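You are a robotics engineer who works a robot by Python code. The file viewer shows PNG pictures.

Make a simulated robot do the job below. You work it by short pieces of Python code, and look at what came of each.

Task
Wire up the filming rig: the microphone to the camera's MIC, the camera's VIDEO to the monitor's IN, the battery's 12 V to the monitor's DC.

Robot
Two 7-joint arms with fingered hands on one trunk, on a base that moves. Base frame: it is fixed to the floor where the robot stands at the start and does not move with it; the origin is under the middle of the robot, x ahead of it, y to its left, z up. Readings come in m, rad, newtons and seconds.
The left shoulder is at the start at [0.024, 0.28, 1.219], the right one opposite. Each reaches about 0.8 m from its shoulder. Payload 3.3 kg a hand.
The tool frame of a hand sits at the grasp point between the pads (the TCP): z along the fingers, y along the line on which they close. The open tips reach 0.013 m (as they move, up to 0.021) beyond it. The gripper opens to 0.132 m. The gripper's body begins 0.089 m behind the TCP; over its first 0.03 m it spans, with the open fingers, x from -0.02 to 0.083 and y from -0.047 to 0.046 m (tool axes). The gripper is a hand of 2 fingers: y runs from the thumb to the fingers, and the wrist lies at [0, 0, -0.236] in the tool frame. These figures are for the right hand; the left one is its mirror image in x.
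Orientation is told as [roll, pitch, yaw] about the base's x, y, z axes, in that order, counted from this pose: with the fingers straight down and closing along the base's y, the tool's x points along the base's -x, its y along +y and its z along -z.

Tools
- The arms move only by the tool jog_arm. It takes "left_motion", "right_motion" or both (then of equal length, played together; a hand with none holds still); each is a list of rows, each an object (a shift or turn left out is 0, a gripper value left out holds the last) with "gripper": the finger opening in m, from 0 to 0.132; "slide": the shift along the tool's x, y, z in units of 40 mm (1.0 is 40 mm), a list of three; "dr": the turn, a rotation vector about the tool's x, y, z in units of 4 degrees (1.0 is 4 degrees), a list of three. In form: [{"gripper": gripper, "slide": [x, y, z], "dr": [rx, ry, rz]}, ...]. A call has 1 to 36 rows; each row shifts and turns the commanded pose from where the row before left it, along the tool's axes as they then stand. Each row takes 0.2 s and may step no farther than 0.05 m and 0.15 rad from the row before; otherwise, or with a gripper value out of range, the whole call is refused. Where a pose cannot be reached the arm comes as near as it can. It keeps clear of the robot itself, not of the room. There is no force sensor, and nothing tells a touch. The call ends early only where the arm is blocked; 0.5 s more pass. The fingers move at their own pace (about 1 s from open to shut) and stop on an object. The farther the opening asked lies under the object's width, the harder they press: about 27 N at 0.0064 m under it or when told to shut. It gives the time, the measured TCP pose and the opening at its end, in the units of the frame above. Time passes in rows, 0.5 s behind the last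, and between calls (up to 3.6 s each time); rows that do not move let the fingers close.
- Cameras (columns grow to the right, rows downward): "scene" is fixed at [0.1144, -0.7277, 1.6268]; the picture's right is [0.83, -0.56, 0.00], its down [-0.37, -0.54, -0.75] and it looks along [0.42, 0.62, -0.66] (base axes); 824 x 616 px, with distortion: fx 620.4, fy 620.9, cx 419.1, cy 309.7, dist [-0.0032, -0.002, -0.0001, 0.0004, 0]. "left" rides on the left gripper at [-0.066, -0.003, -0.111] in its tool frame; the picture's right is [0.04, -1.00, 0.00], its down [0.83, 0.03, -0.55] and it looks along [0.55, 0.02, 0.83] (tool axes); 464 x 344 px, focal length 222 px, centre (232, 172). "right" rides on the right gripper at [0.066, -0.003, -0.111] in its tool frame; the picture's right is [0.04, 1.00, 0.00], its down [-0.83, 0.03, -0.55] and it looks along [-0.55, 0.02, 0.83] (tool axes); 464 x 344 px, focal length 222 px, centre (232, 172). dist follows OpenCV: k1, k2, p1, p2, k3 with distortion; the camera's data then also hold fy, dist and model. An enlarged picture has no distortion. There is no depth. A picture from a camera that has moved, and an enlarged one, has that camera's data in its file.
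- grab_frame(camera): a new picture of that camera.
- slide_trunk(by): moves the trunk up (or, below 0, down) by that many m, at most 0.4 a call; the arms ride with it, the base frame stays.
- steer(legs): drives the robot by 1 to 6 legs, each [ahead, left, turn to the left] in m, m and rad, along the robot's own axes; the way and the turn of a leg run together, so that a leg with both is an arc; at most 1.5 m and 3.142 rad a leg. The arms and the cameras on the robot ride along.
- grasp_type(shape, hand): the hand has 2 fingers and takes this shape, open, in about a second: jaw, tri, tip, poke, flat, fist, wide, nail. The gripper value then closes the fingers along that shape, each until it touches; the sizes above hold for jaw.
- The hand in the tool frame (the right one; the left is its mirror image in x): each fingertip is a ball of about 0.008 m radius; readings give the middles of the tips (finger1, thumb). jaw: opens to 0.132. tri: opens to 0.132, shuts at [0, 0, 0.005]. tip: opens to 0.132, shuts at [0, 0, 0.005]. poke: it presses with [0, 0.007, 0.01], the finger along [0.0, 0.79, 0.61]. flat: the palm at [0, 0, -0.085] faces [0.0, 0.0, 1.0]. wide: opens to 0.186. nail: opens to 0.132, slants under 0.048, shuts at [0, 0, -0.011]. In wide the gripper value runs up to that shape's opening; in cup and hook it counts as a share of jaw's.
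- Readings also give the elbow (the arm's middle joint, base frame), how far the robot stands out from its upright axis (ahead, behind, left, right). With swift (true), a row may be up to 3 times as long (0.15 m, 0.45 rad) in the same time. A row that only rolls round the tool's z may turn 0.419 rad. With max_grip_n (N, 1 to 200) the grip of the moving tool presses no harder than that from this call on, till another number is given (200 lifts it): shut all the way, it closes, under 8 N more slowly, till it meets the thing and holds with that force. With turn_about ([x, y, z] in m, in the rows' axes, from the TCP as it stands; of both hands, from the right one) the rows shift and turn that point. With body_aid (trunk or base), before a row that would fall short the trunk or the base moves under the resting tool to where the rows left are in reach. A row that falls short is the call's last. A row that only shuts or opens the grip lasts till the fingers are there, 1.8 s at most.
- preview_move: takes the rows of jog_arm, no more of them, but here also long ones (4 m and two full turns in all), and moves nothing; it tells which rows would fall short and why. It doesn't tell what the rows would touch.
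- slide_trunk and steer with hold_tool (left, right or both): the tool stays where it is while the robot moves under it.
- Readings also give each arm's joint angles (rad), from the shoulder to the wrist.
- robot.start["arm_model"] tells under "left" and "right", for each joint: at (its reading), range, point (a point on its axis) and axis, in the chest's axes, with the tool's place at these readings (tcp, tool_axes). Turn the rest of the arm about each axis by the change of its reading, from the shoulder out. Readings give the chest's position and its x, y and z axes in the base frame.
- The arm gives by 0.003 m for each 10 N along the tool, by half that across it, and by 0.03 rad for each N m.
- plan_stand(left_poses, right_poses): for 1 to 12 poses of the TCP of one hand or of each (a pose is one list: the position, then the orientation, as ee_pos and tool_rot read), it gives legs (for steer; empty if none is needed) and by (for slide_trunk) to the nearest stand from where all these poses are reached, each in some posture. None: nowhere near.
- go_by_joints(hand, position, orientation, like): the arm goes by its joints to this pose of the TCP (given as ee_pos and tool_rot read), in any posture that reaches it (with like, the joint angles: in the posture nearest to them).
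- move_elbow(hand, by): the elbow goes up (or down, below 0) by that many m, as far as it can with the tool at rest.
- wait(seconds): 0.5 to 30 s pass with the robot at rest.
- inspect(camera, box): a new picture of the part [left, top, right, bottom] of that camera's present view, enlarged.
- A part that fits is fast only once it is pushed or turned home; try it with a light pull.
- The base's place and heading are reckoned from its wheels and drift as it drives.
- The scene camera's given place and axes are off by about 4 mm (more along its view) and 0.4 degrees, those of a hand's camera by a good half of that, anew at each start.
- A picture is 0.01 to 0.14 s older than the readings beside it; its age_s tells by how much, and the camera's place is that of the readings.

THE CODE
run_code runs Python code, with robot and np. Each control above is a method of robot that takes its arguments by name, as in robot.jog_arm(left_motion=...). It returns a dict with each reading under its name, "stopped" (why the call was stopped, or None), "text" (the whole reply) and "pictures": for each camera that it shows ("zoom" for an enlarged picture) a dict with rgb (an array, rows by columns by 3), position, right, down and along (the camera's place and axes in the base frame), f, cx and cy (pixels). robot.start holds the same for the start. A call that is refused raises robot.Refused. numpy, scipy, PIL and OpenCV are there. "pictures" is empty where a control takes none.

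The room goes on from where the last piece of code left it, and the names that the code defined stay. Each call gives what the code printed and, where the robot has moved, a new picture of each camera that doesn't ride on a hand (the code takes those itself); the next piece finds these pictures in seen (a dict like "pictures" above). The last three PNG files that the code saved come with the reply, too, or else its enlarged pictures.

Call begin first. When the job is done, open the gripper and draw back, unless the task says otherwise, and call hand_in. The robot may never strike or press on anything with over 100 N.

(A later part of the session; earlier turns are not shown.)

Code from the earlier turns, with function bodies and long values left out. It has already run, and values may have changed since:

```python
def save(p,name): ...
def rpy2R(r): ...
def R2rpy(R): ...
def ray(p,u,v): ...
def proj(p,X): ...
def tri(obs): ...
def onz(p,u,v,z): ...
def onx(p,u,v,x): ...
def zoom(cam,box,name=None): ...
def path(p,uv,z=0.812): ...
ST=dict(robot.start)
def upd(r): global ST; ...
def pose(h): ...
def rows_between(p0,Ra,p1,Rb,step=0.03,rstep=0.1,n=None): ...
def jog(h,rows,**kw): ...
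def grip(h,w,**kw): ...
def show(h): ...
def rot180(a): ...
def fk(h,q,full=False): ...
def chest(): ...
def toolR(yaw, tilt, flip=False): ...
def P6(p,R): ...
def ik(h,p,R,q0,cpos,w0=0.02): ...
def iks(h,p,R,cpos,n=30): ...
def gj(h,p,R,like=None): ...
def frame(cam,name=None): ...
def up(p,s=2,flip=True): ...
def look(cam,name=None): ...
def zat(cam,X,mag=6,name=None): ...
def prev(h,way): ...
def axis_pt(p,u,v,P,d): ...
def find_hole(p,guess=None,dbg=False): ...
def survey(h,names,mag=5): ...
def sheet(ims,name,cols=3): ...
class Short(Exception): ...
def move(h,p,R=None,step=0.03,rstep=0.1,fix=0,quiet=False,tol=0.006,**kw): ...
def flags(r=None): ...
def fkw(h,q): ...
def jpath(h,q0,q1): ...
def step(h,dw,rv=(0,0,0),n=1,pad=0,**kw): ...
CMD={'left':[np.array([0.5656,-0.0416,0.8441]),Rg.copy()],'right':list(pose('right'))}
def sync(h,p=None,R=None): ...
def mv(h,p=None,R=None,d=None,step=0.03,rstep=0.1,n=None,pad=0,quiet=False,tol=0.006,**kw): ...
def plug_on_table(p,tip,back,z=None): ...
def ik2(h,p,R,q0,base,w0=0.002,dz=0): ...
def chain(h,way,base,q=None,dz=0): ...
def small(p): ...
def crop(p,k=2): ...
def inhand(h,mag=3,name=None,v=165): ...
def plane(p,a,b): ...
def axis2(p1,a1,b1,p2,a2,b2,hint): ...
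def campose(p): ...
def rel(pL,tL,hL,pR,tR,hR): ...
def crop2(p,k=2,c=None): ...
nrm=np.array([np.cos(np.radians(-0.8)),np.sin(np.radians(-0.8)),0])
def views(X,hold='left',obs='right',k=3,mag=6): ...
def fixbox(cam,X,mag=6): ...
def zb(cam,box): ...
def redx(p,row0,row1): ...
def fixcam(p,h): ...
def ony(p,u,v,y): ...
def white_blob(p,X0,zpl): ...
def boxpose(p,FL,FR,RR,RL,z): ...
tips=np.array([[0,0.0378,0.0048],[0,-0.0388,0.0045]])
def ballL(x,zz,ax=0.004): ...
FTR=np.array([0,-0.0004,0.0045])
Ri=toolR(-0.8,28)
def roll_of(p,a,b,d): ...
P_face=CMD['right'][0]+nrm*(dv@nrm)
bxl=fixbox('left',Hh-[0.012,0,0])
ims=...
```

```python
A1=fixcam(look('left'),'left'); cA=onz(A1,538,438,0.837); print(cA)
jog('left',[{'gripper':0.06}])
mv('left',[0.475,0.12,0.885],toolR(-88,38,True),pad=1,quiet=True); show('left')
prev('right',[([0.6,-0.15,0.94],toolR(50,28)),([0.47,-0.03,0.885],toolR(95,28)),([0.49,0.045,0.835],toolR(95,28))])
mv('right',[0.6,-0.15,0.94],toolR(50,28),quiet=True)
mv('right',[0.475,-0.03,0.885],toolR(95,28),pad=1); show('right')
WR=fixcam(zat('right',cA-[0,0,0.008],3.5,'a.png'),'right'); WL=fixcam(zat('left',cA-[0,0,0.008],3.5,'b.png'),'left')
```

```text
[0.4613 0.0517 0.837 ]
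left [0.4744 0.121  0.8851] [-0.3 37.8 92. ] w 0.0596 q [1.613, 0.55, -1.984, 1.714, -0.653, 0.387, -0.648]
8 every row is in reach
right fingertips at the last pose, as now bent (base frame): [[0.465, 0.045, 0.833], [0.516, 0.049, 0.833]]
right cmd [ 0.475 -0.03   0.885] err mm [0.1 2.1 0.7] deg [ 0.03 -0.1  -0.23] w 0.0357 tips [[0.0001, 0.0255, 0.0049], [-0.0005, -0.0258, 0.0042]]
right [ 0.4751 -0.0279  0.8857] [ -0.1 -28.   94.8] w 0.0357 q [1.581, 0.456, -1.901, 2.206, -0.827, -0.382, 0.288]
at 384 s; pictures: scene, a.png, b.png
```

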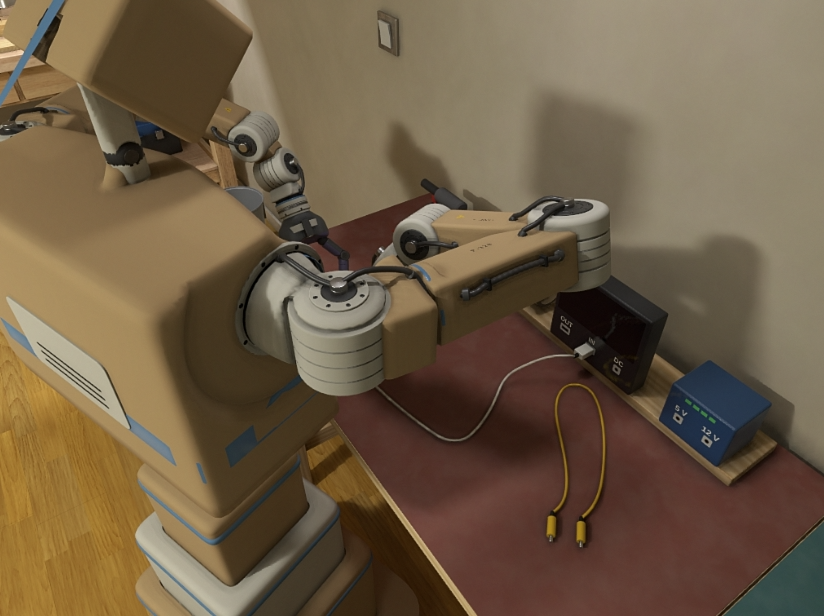

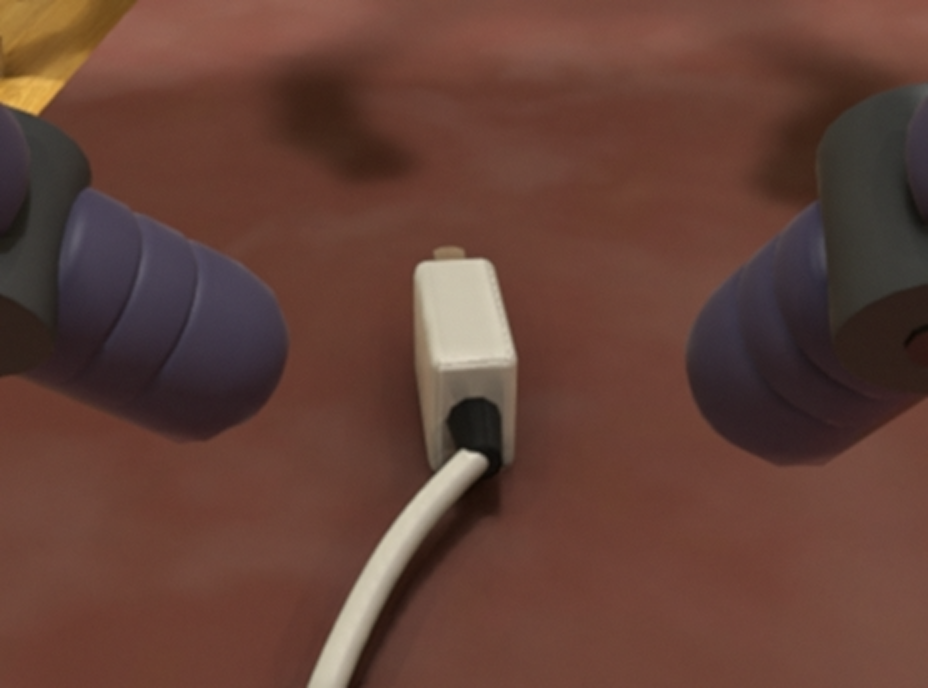

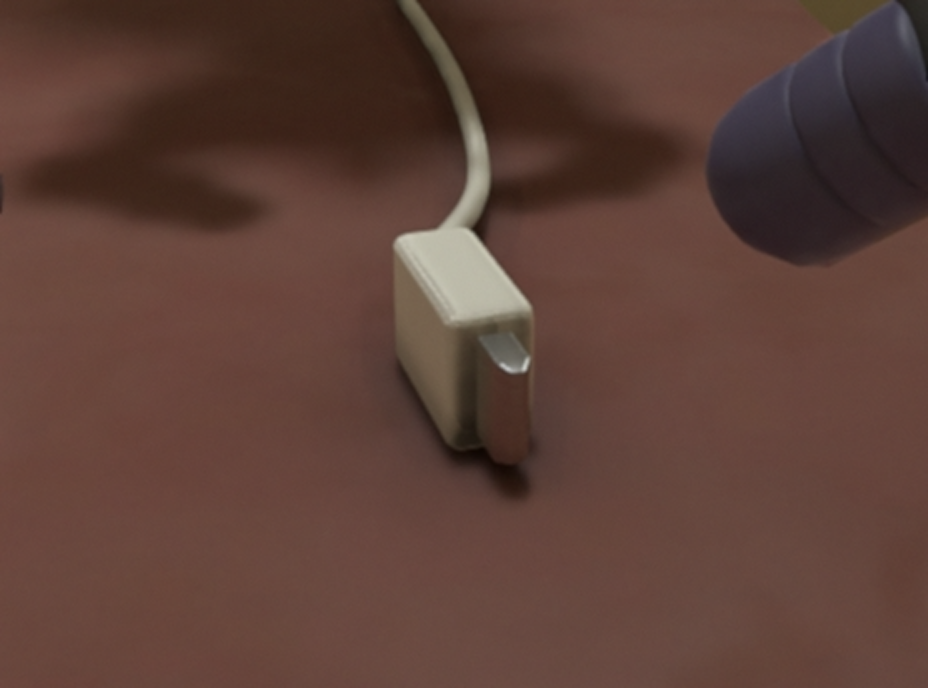

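```python
cR,dR,yR=boxpose(WR,(414,262),(490,258),(518,361),(435,365),0.8375)
cL,dL,yL=boxpose(WL,(533,312),(448,323),(393,236),(471,227),0.8375)
f=tri([(WR,452,260),(WL,490,318)])[0]; b=tri([(WR,476,363),(WL,432,231)])[0]; print(f,b)
cB=(f+b)/2; cB[2]=0.8195; yw=(yR+yL)/2; dd=np.array([np.cos(np.radians(yw)),np.sin(np.radians(yw)),0]); rt=np.cross(dd,[0,0,1])
Rp=toolR(yw-180,38,True); tipoff=min([Rp@t for t in tips],key=lambda v:v@rt)
mv('left',ballL(-0.024,0.045),Rp,quiet=True); mv('left',ballL(-0.024,0.017),step=0.006,pad=1)
bx=fixbox('right',cB+rt*0.012+[0,0,0.012],3.5)
ims=[small(zb('right',bx)),small(zat('left',cB+rt*0.012+[0,0,0.012],3))]
for x,zz in [(-0.020,0.0155),(-0.012,0.020),(-0.004,0.023),(0.004,0.024),(0.011,0.023),(0.016,0.0215)]:
    mv('left',ballL(x,zz),step=0.003,quiet=x<0.015)
    if x in(0.004,0.016): ims+= [small(zb('right',bx)),small(zat('left',cB+rt*0.012+[0,0,0.012],3))]
sheet(ims,'a.png',2)
```

```text
centre [0.4631 0.0448 0.8375] yaw 105.0 len 27.7 w 11.3 11.1
centre [0.4617 0.0467 0.8375] yaw 103.1 len 27.8 w 11.4 11.7
[0.459  0.0593 0.8369] [0.4657 0.0323 0.837 ]
left cmd [0.4798 0.0574 0.8403] err mm [1.1 0.2 0.6] deg [-0.2  -0.1   0.12] w 0.0597 tips [[0.0002, 0.0381, 0.0052], [-0.0003, -0.0377, 0.0051]]
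left cmd [0.5187 0.067  0.8448] err mm [0.3 1.  0.9] deg [-0.22 -0.01  0.11] w 0.0594 tips [[0.0002, 0.0381, 0.0052], [-0.0003, -0.0377, 0.0051]]
at 393 s; pictures: scene, a.png
```

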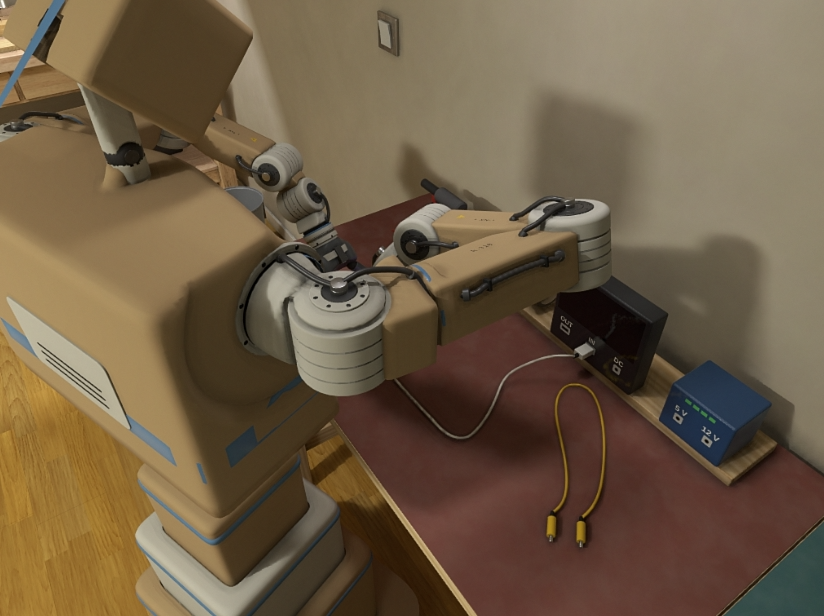

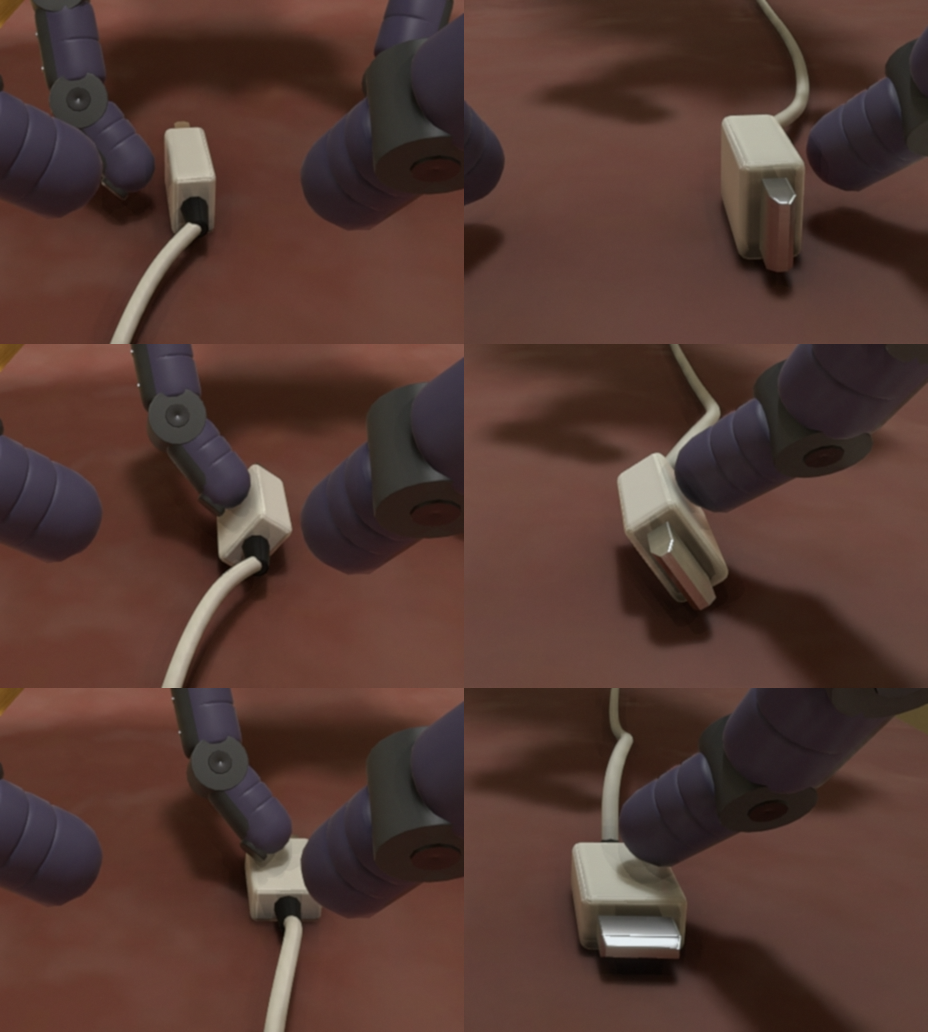

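```python
cF=cB+rt*0.025
jog('right',[{'gripper':0.031}],max_grip_n=20)
Rg=toolR(yw-2,28)
mv('right',cF-dd*0.022+[0,0,0.03]-Rg@FTR,Rg,step=0.015,pad=1); show('right')
WR=fixcam(zat('right',cF+[0,0,0.012],3.5,'a.png'),'right'); WL=fixcam(zat('left',cF+[0,0,0.02],2.5,'b.png'),'left')
```

```text
right cmd [0.492  0.0284 0.8535] err mm [0.9 1.7 1.3] deg [-0.07  0.14 -0.07] w 0.0299 tips [[0.0005, 0.023, 0.0047], [0.0, -0.0243, 0.005]]
right [0.4929 0.0301 0.8548] [  0.2 -28.  101.9] w 0.0299 q [1.501, 0.295, -1.897, 1.859, -0.759, -0.218, 0.026]
at 395 s; pictures: scene, a.png, b.png
```

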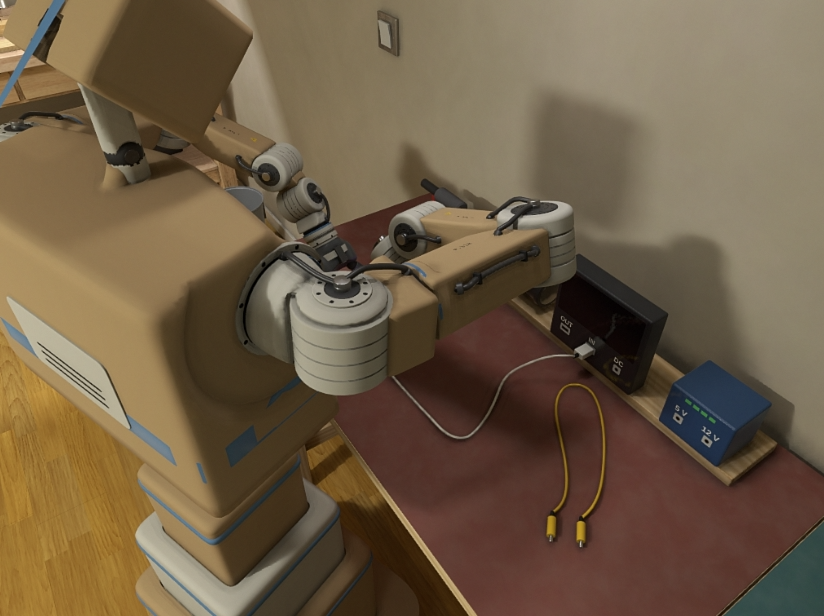

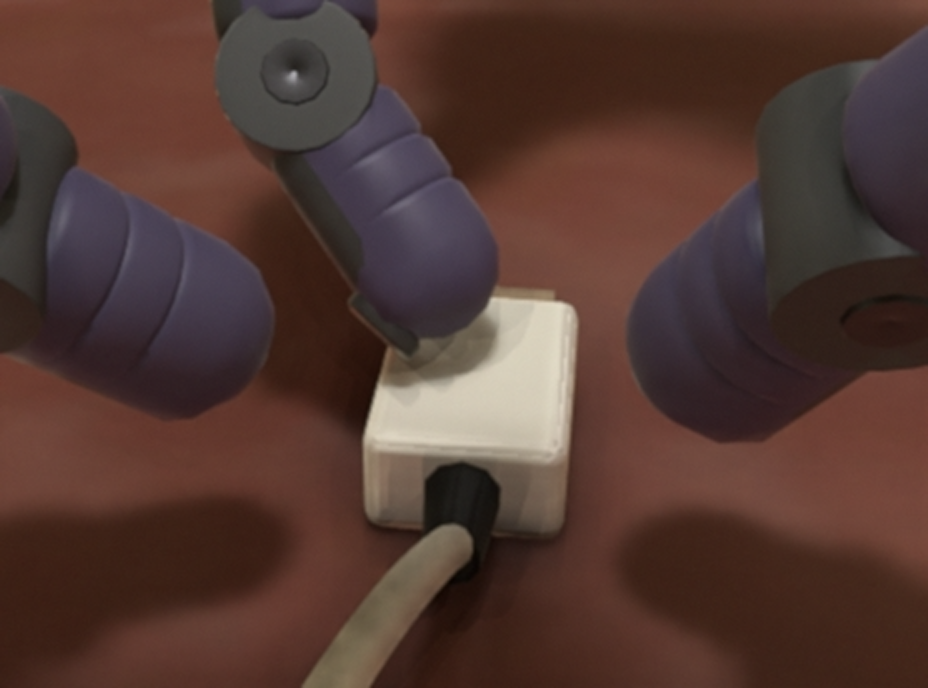

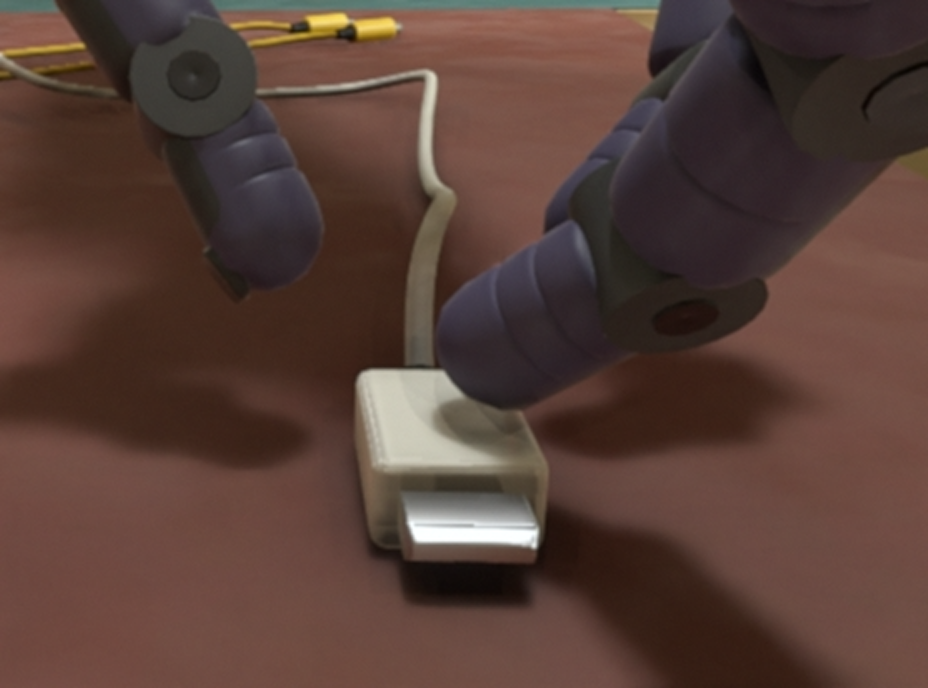

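```python
cR,dR,yR=boxpose(WR,(403,292),(579,303),(568,456),(362,441),0.8295)
Rg=toolR(yR,28); rtR=np.cross(dR,[0,0,1])
g=cR-dR*0.004+rtR*0.001; g[2]=0.8335
mv('right',g+[0,0,0.008]-dR*0.008-Rg@FTR,Rg,step=0.006,quiet=True)
mv('right',g-Rg@FTR,Rg,step=0.004,pad=1)
p=CMD['right'][0].copy(); p[2]=0.8328
mv('right',p,step=0.0015,pad=1)
bxl=fixbox('left',cF+[0,0,0.008],3)
sheet([small(zb('left',bxl)),small(inhand('right',3))],'a.png',2)
```

```text
centre [0.4893 0.0493 0.8295] yaw 97.7 len 27.0 w 19.4 19.6
right cmd [0.4907 0.0433 0.8375] err mm [ 1.1  1.7 -1.6] deg [ 0.08 -0.04  0.21] w 0.0299 tips [[0.0005, 0.023, 0.0047], [0.0, -0.0243, 0.005]]
right cmd [0.4907 0.0433 0.8328] err mm [-0.2  0.5  2.2] deg [0.3  0.04 0.18] w 0.0303 tips [[0.0005, 0.023, 0.0047], [0.0, -0.0243, 0.005]]
at 398 s; pictures: scene, a.png
```

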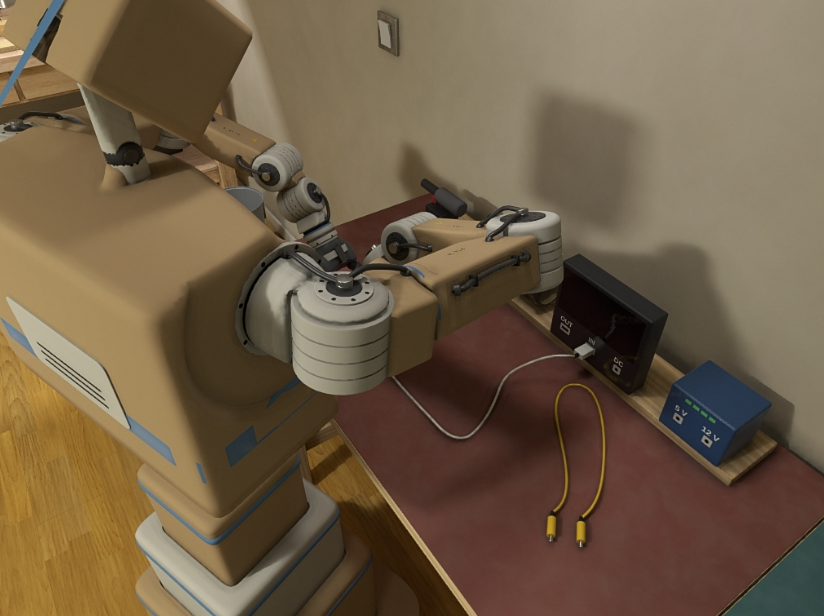

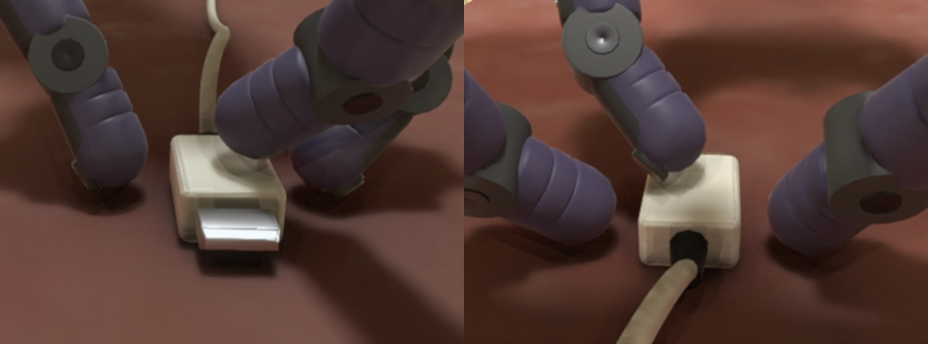

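```python
mv('right',d=dR*0.001+np.array([0,0,0.0003]),pad=1,quiet=True)
jog('right',[{'gripper':0.0}],max_grip_n=20); jog('right',[{}]*2); print(ST['right_gripper_width'],ST['right_fingertips'])
ims=[small(zb('left',bxl)),small(inhand('right',3))]
mv('left',d=dd*0.01+np.array([0,0,0.012]),step=0.004,quiet=True)
mv('left',d=dd*0.045-rt*0.03,step=0.015,quiet=True)
mv('right',d=[0,0,0.009],step=0.002,pad=8)
ims+=[small(zat('left',cF+[0.003,0,0.015],4)),small(inhand('right',3))]
sheet(ims,'a.png',2)
prev('right',[([0.49,0.044,0.885],Rg),([0.60,-0.04,0.89],toolR(45,28)),([0.70,-0.035,0.882],Ri),([0.772,-0.035,0.882],Ri)])
```

```text
0.017 [[-0.0009, 0.0162, 0.0052], [0.0001, -0.0151, 0.0039]]
right cmd [0.4906 0.0443 0.8421] err mm [0.1 1.2 0.6] deg [ 0.25 -0.02  0.21] w 0.0169 tips [[-0.0009, 0.0162, 0.0052], [0.0001, -0.0151, 0.0039]]
9 every row is in reach
right fingertips at the last pose, as now bent (base frame): [[0.774, -0.021, 0.878], [0.773, -0.051, 0.879]]
at 406 s; pictures: scene, a.png
```

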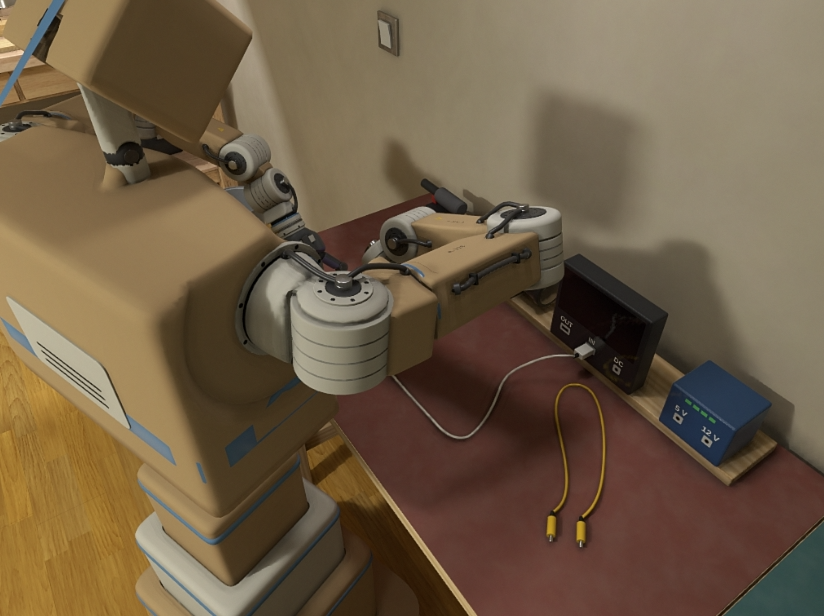

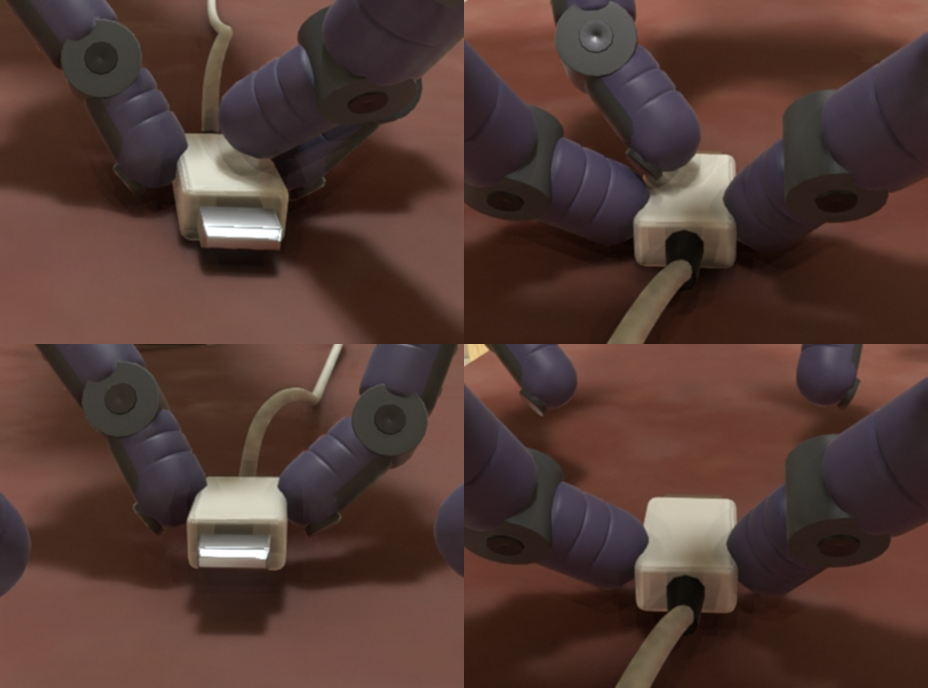

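```python
mv('left',d=[0,0.05,0.06],quiet=True)
mv('right',d=[0,0,0.04],step=0.008,quiet=True)
mv('right',[0.58,-0.04,0.89],toolR(45,28),step=0.015,rstep=0.07,quiet=True)
mv('right',[0.715,-0.033,0.8825],Ri,step=0.015,rstep=0.07,pad=1); show('right')
Ro=toolR(-62,45,True)
jog('left',[{'gripper':0.08}])
prev('left',[([0.63,0.16,0.915],Ro)])
mv('left',[0.63,0.16,0.915],Ro,pad=1); show('left')
F1=zat('right',[0.76,-0.03,0.875],3.5,'a.png'); F2=zat('left',[0.755,-0.03,0.876],6,'b.png')
```

```text
right cmd [ 0.715  -0.033   0.8825] err mm [0.6 0.1 1.2] deg [-0.1  -0.02  0.12] w 0.0169 tips [[-0.0009, 0.0162, 0.0052], [-0.0003, -0.0163, 0.0041]]
right [ 0.7156 -0.0329  0.8837] [ -0.1 -28.   -0.6] w 0.0169 q [1.632, 0.056, -1.89, 1.29, -1.299, -0.365, 1.62]
2 every row is in reach
left fingertips at the last pose, as now bent (base frame): [[0.59, 0.134, 0.911], [0.675, 0.179, 0.911]]
left cmd [0.63  0.16  0.915] err mm [ 0.9 -0.3  0.3] deg [-0.26  0.18 -0.08] w 0.0797 tips [[0.0004, 0.0478, 0.0054], [0.0008, -0.0475, 0.0048]]
left [0.6309 0.1597 0.9153] [  0.4  45.1 118.2] w 0.0797 q [1.534, 0.428, -1.819, 1.213, -0.609, 0.471, -0.457]
at 417 s; pictures: scene, a.png, b.png
```

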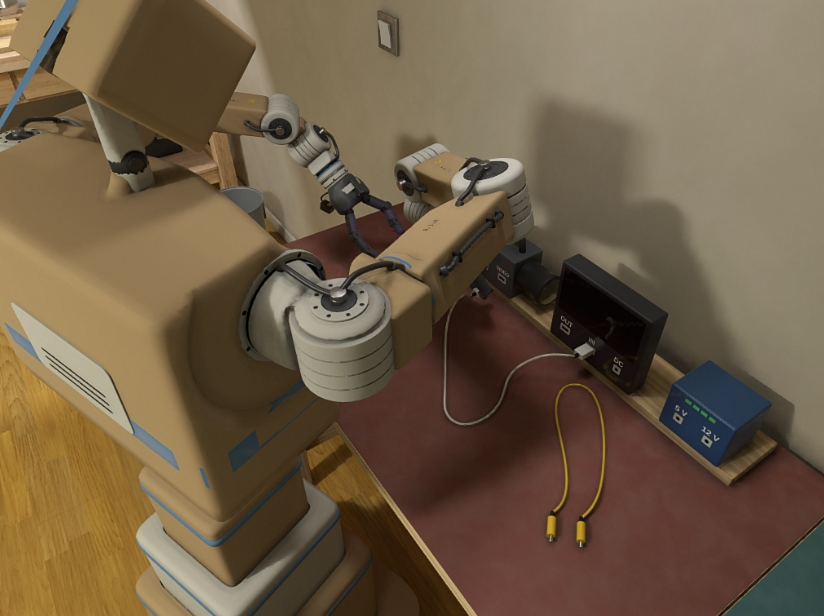

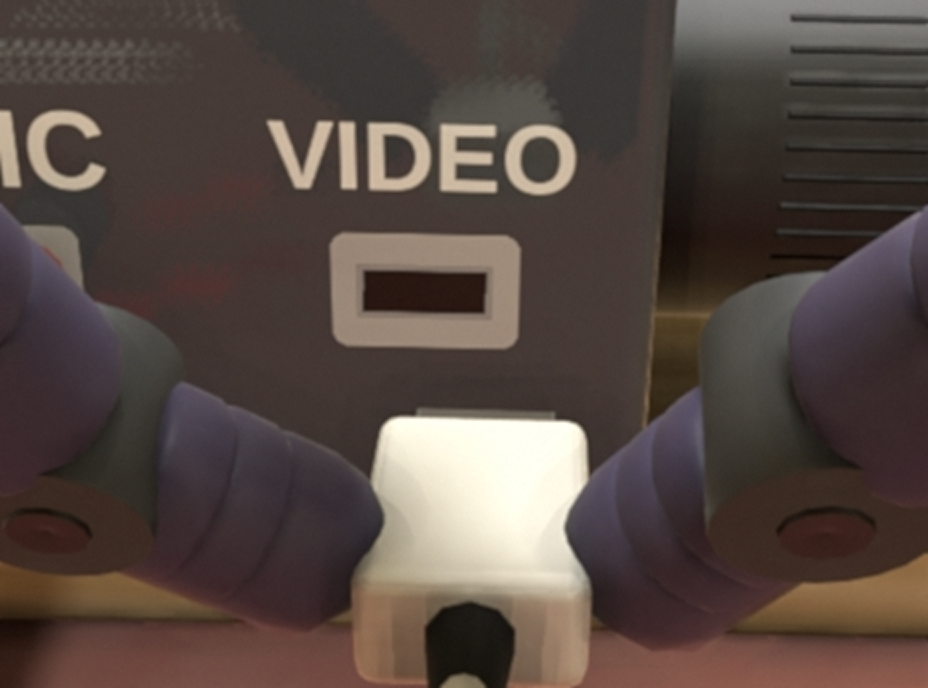

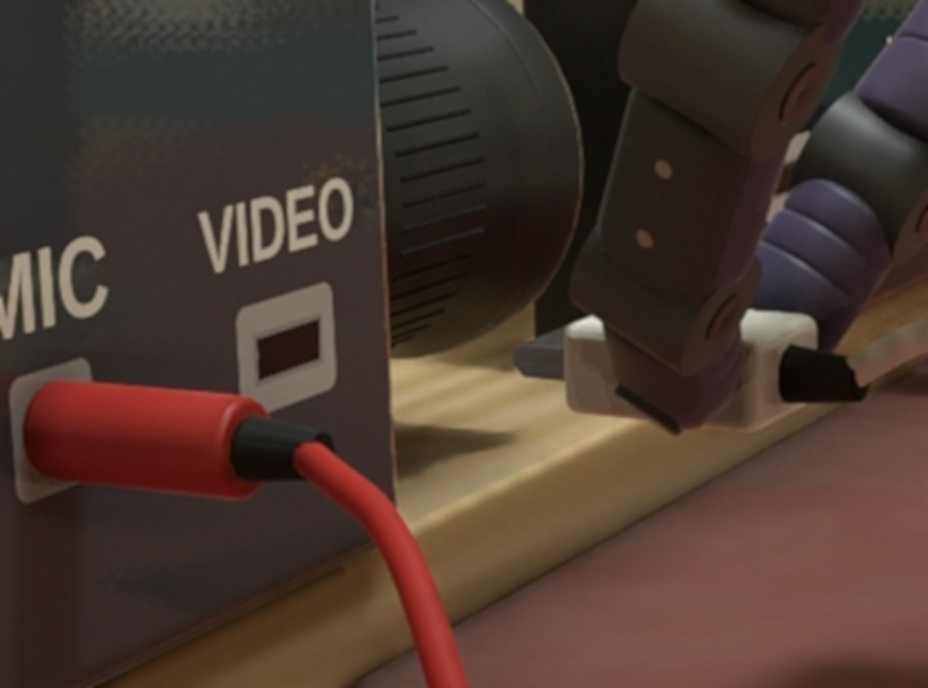

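```python
d=axis2(F1,(484,419),(471,582),F2,(572,411),(752,428),[1,0,0])
print('roll plug',roll_of(F1,(395,417),(572,422),d),roll_of(F1,(417,408),(555,412),d),'socket',roll_of(F1,(345,233),(507,236),nrm),roll_of(F1,(345,346),(507,349),nrm))
T,H2=rel(F1,(417,411),(364,291),F2,(514,359),(259,360))
Hh=H2+[0,-0.0075,0]
dv=H2-T; dv[1]-=0.00045
mv('right',d=[0,dv[1]+0.0004,dv[2]],step=0.005,quiet=True)
mv('right',d=nrm*(dv@nrm-0.003),step=0.005,pad=2)
F1=zat('right',Hh-[0.006,0,0],6,'a.png'); F2=crop2(zat('left',Hh-[0.012,0,0],6),2); save(F2,'b.png')
```

```text
axis yaw -0.5 pitch(up+) 0.1
roll plug -0.4643845568819922 -0.4070460628994261 socket -1.0003532381950613 -1.1495681024573297
tip [ 0.7448 -0.0258  0.8751] hole [ 0.7788 -0.017   0.8738] hole-tip mm [34.    8.78 -1.3 ] miss 0.96 2.0
right cmd [ 0.7459 -0.0247  0.8812] err mm [ 0.8 -0.2  1.5] deg [-0.15 -0.07  0.2 ] w 0.0169 tips [[-0.0009, 0.0162, 0.0052], [-0.0003, -0.0163, 0.0041]]
at 420 s; pictures: scene, a.png, b.png
```

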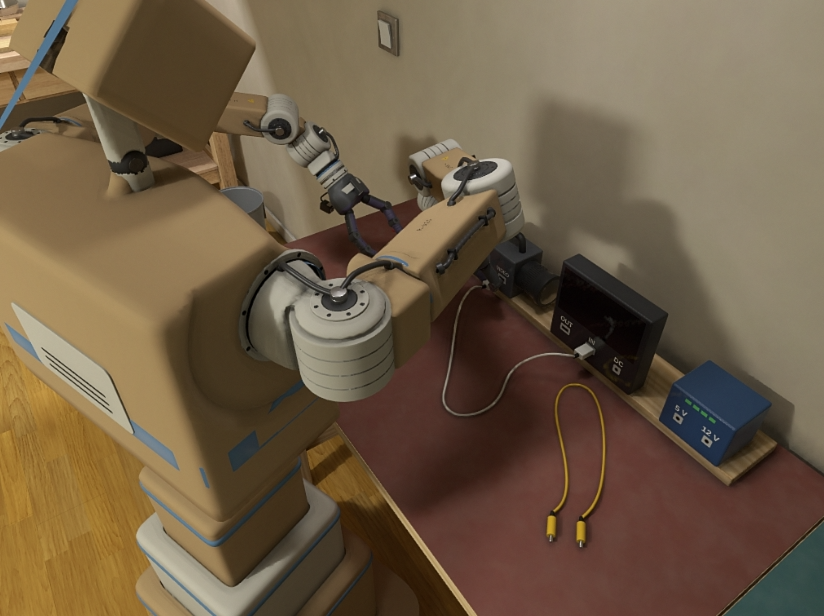

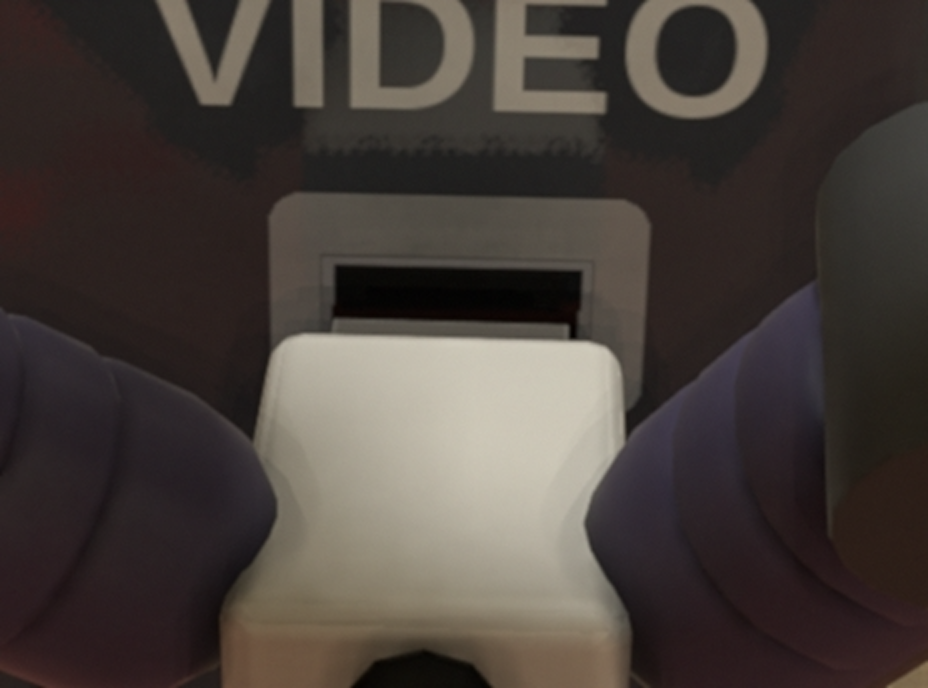

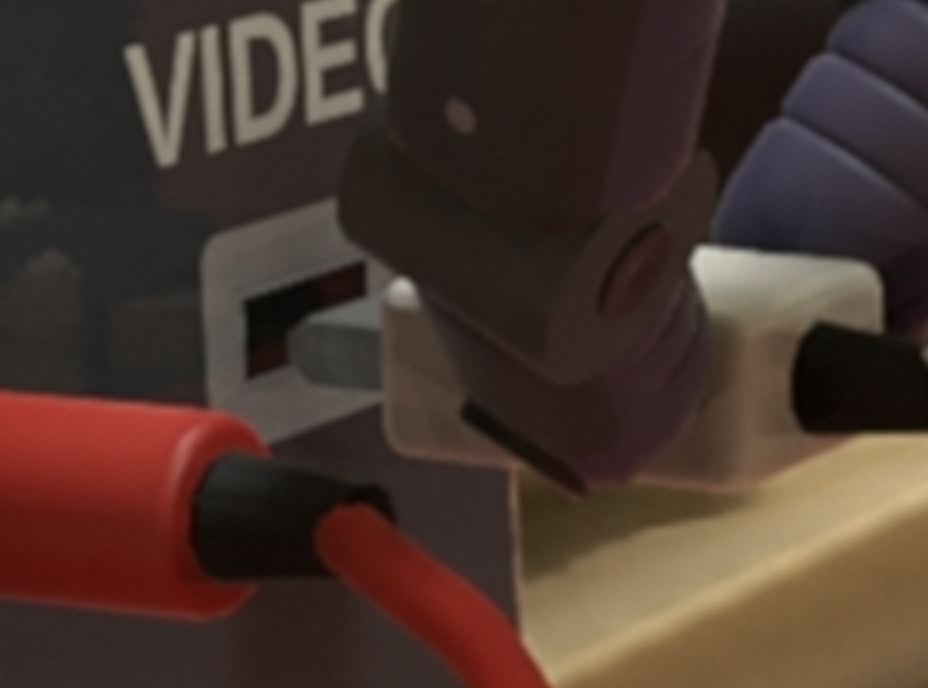

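```python
T,H2=rel(F1,(334,322),(335,306),F2,(286,349),(247,341))
mv('right',d=[0,-0.0003,0.00025],pad=1,quiet=True)
P_face=CMD['right'][0]+nrm*((H2-T)@nrm)
bxl=fixbox('left',Hh-[0.012,0,0])
ims=[]
for s in [0.001,0.004,0.007]:
    mv('right',P_face+nrm*s,step=0.0012,pad=1,tol=0.008)
    ims+=[small(inhand('right',5,v=162)),small(crop2(zb('left',bxl),2))]
sheet(ims,'a.png',2)
```

```text
tip [ 0.7754 -0.0166  0.8741] hole [ 0.7782 -0.0165  0.8741] hole-tip mm [2.8  0.15 0.03] miss 0.87 1.64
right cmd [ 0.7497 -0.0251  0.8815] err mm [0.6 0.8 0.7] deg [0.   0.04 0.11] w 0.017 tips [[-0.0009, 0.0162, 0.0052], [-0.0003, -0.0163, 0.0041]]
right cmd [ 0.7527 -0.0251  0.8815] err mm [-0.7  1.1  0.7] deg [0.   0.04 0.11] w 0.017 tips [[0.0005, 0.0155, 0.0037], [0.0002, -0.0157, 0.0042]]
right cmd [ 0.7557 -0.0251  0.8815] err mm [-2.3  0.1  1. ] deg [-0.1   0.16  0.17] w 0.0169 tips [[0.0005, 0.0155, 0.0037], [0.0002, -0.0157, 0.0042]]
at 424 s; pictures: scene, a.png
```

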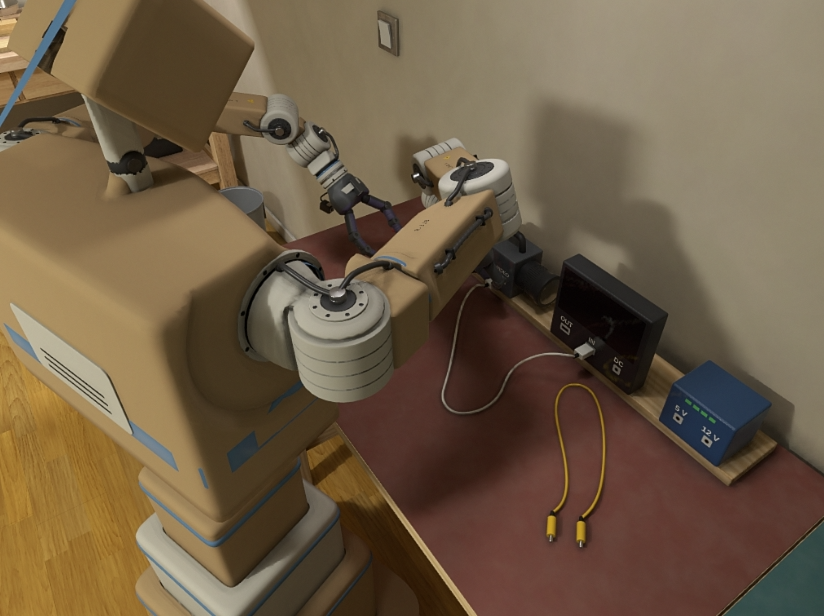

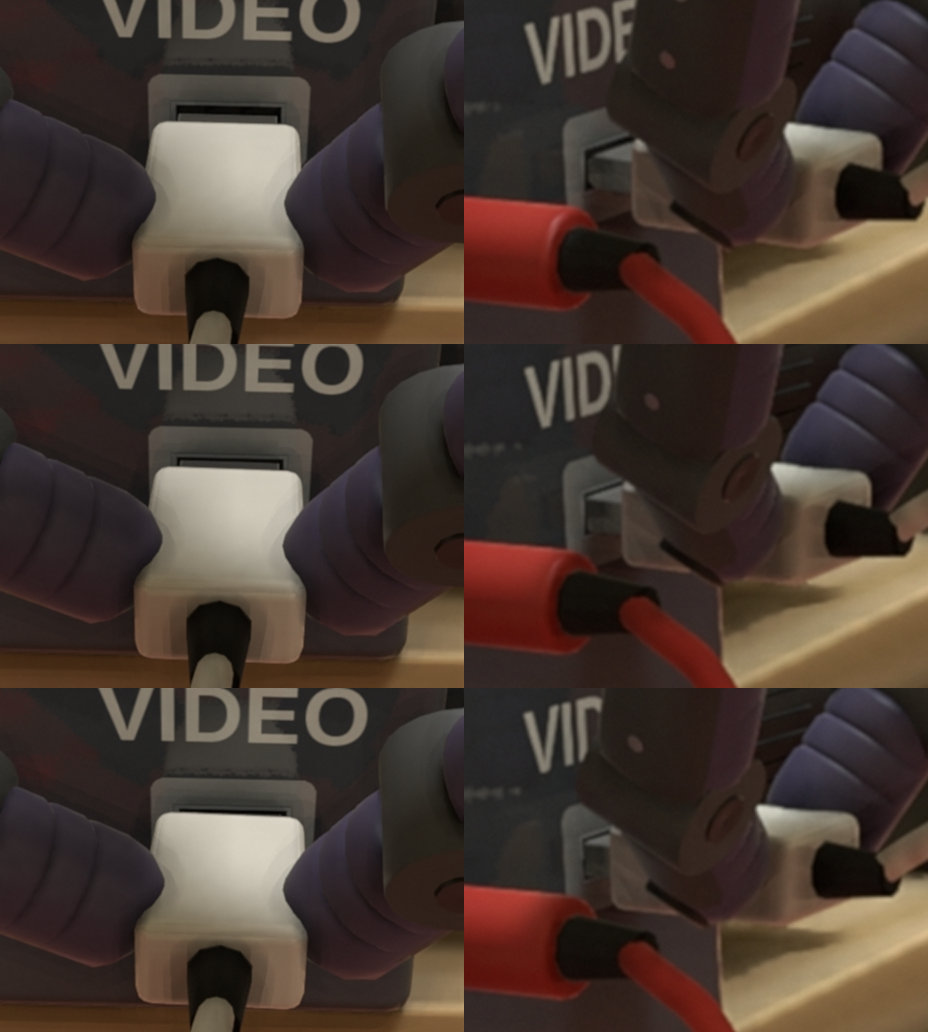

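```python
jog('right',[{'gripper':0.0},{}],max_grip_n=26)
ims=[]
for s in [0.011,0.0135,0.0155]:
    mv('right',P_face+nrm*s,step=0.001,pad=1,tol=0.009)
    ims+=[small(inhand('right',5,v=162)),small(crop2(zb('left',bxl),2))]
sheet(ims,'a.png',2)
```

```text
right cmd [ 0.7597 -0.0252  0.8815] err mm [-3.4  1.9  0.9] deg [-0.25  0.39  0.21] w 0.0175 tips [[0.0005, 0.0155, 0.0037], [0.0002, -0.0157, 0.0042]]
right cmd [ 0.7622 -0.0252  0.8815] err mm [-1.2  1.1  1.7] deg [-0.1   0.16  0.23] w 0.0175 tips [[0.0005, 0.0155, 0.0037], [0.0002, -0.0157, 0.0042]]
right cmd [ 0.7642 -0.0253  0.8815] err mm [-2.9  1.1  1.7] deg [-0.2   0.27  0.41] w 0.0175 tips [[0.0005, 0.0155, 0.0037], [0.0002, -0.0157, 0.0042]]
at 428 s; pictures: scene, a.png
```

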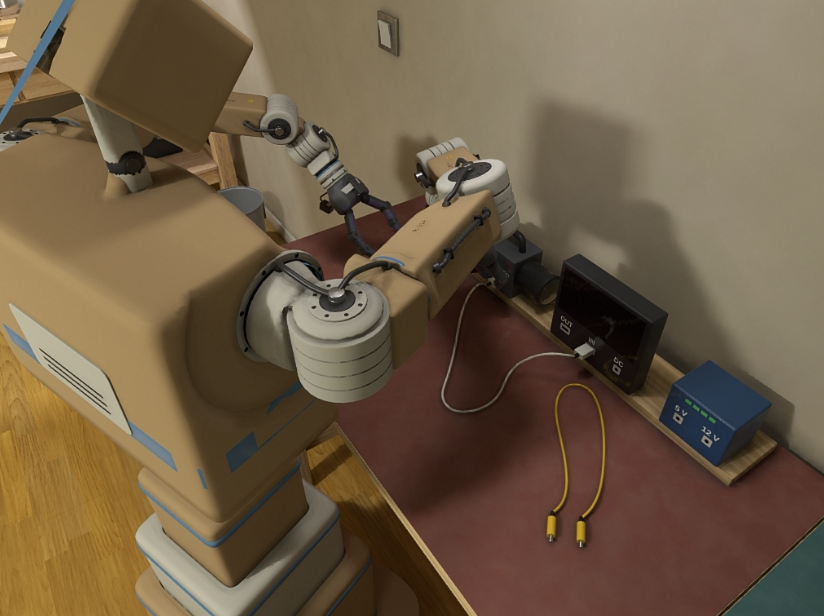

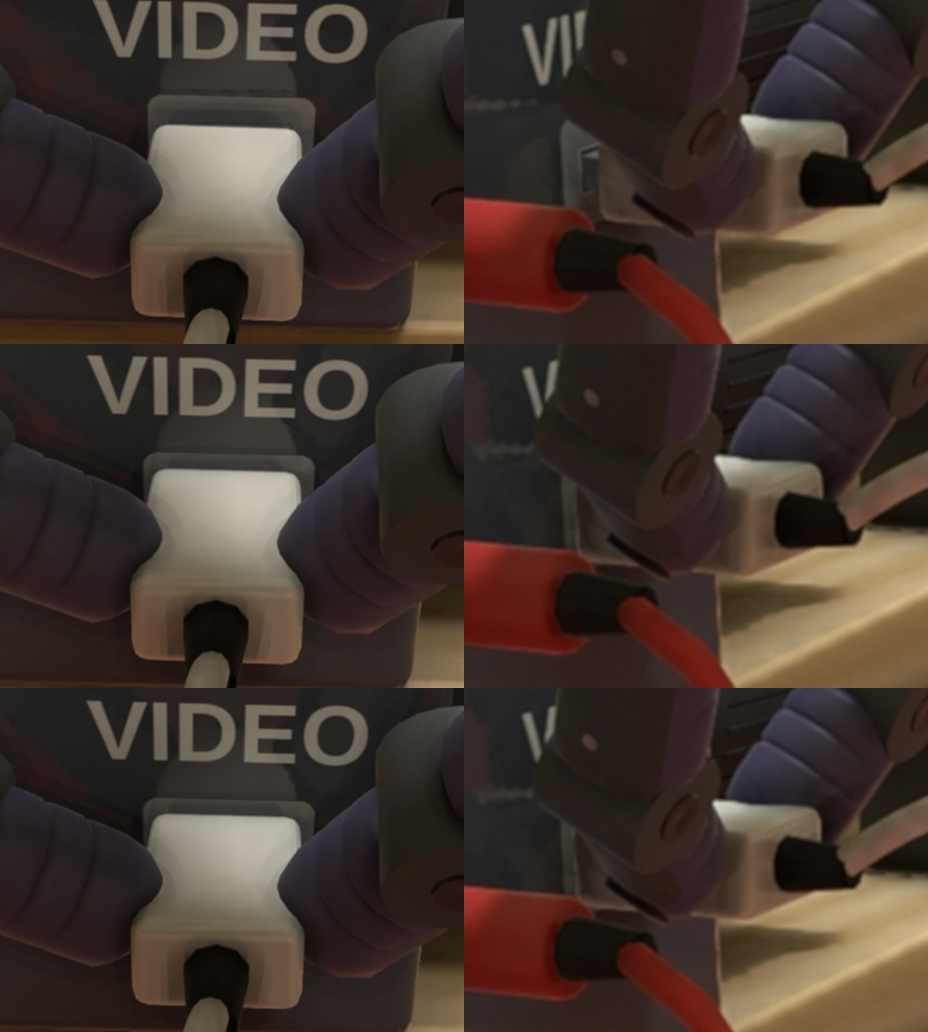

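```python
ims=[]
for s in [0.0168,0.0092]:
    mv('right',P_face+nrm*s,step=0.0015,pad=1,tol=0.009)
    ims+=[small(inhand('right',5,v=162)),small(crop2(zb('left',bxl),2))]
mv('right',P_face+nrm*0.014,step=0.0015,pad=1,quiet=True)
mv('right',P_face+nrm*0.0118,step=0.0015,quiet=True)
jog('right',[{'gripper':0.031}]); jog('right',[{}]*2)
mv('right',d=[-0.012,0,0.027],step=0.008,quiet=True)
mv('right',d=[-0.04,0,0.03],step=0.02)
ims+=[small(look('right')),small(crop2(zb('left',bxl),1.3))]
sheet(ims,'a.png',2)
```

```text
right cmd [ 0.7655 -0.0253  0.8815] err mm [-5.4  2.   1.1] deg [-0.25  0.33  0.38] w 0.0175 tips [[0.0005, 0.0155, 0.0037], [0.0002, -0.0157, 0.0042]]
right cmd [ 0.7579 -0.0252  0.8815] err mm [2.1 0.6 1.2] deg [-0.15 -0.13  0.09] w 0.0174 tips [[0.0005, 0.0155, 0.0037], [0.0002, -0.0157, 0.0042]]
right cmd [ 0.7085 -0.0252  0.9385] err mm [ 1.  -0.5  0.6] deg [-0.05 -0.02  0.26] w 0.0297 tips [[0.0005, 0.023, 0.0052], [0.0006, -0.0241, 0.0049]]
at 436 s; pictures: scene, a.png
```

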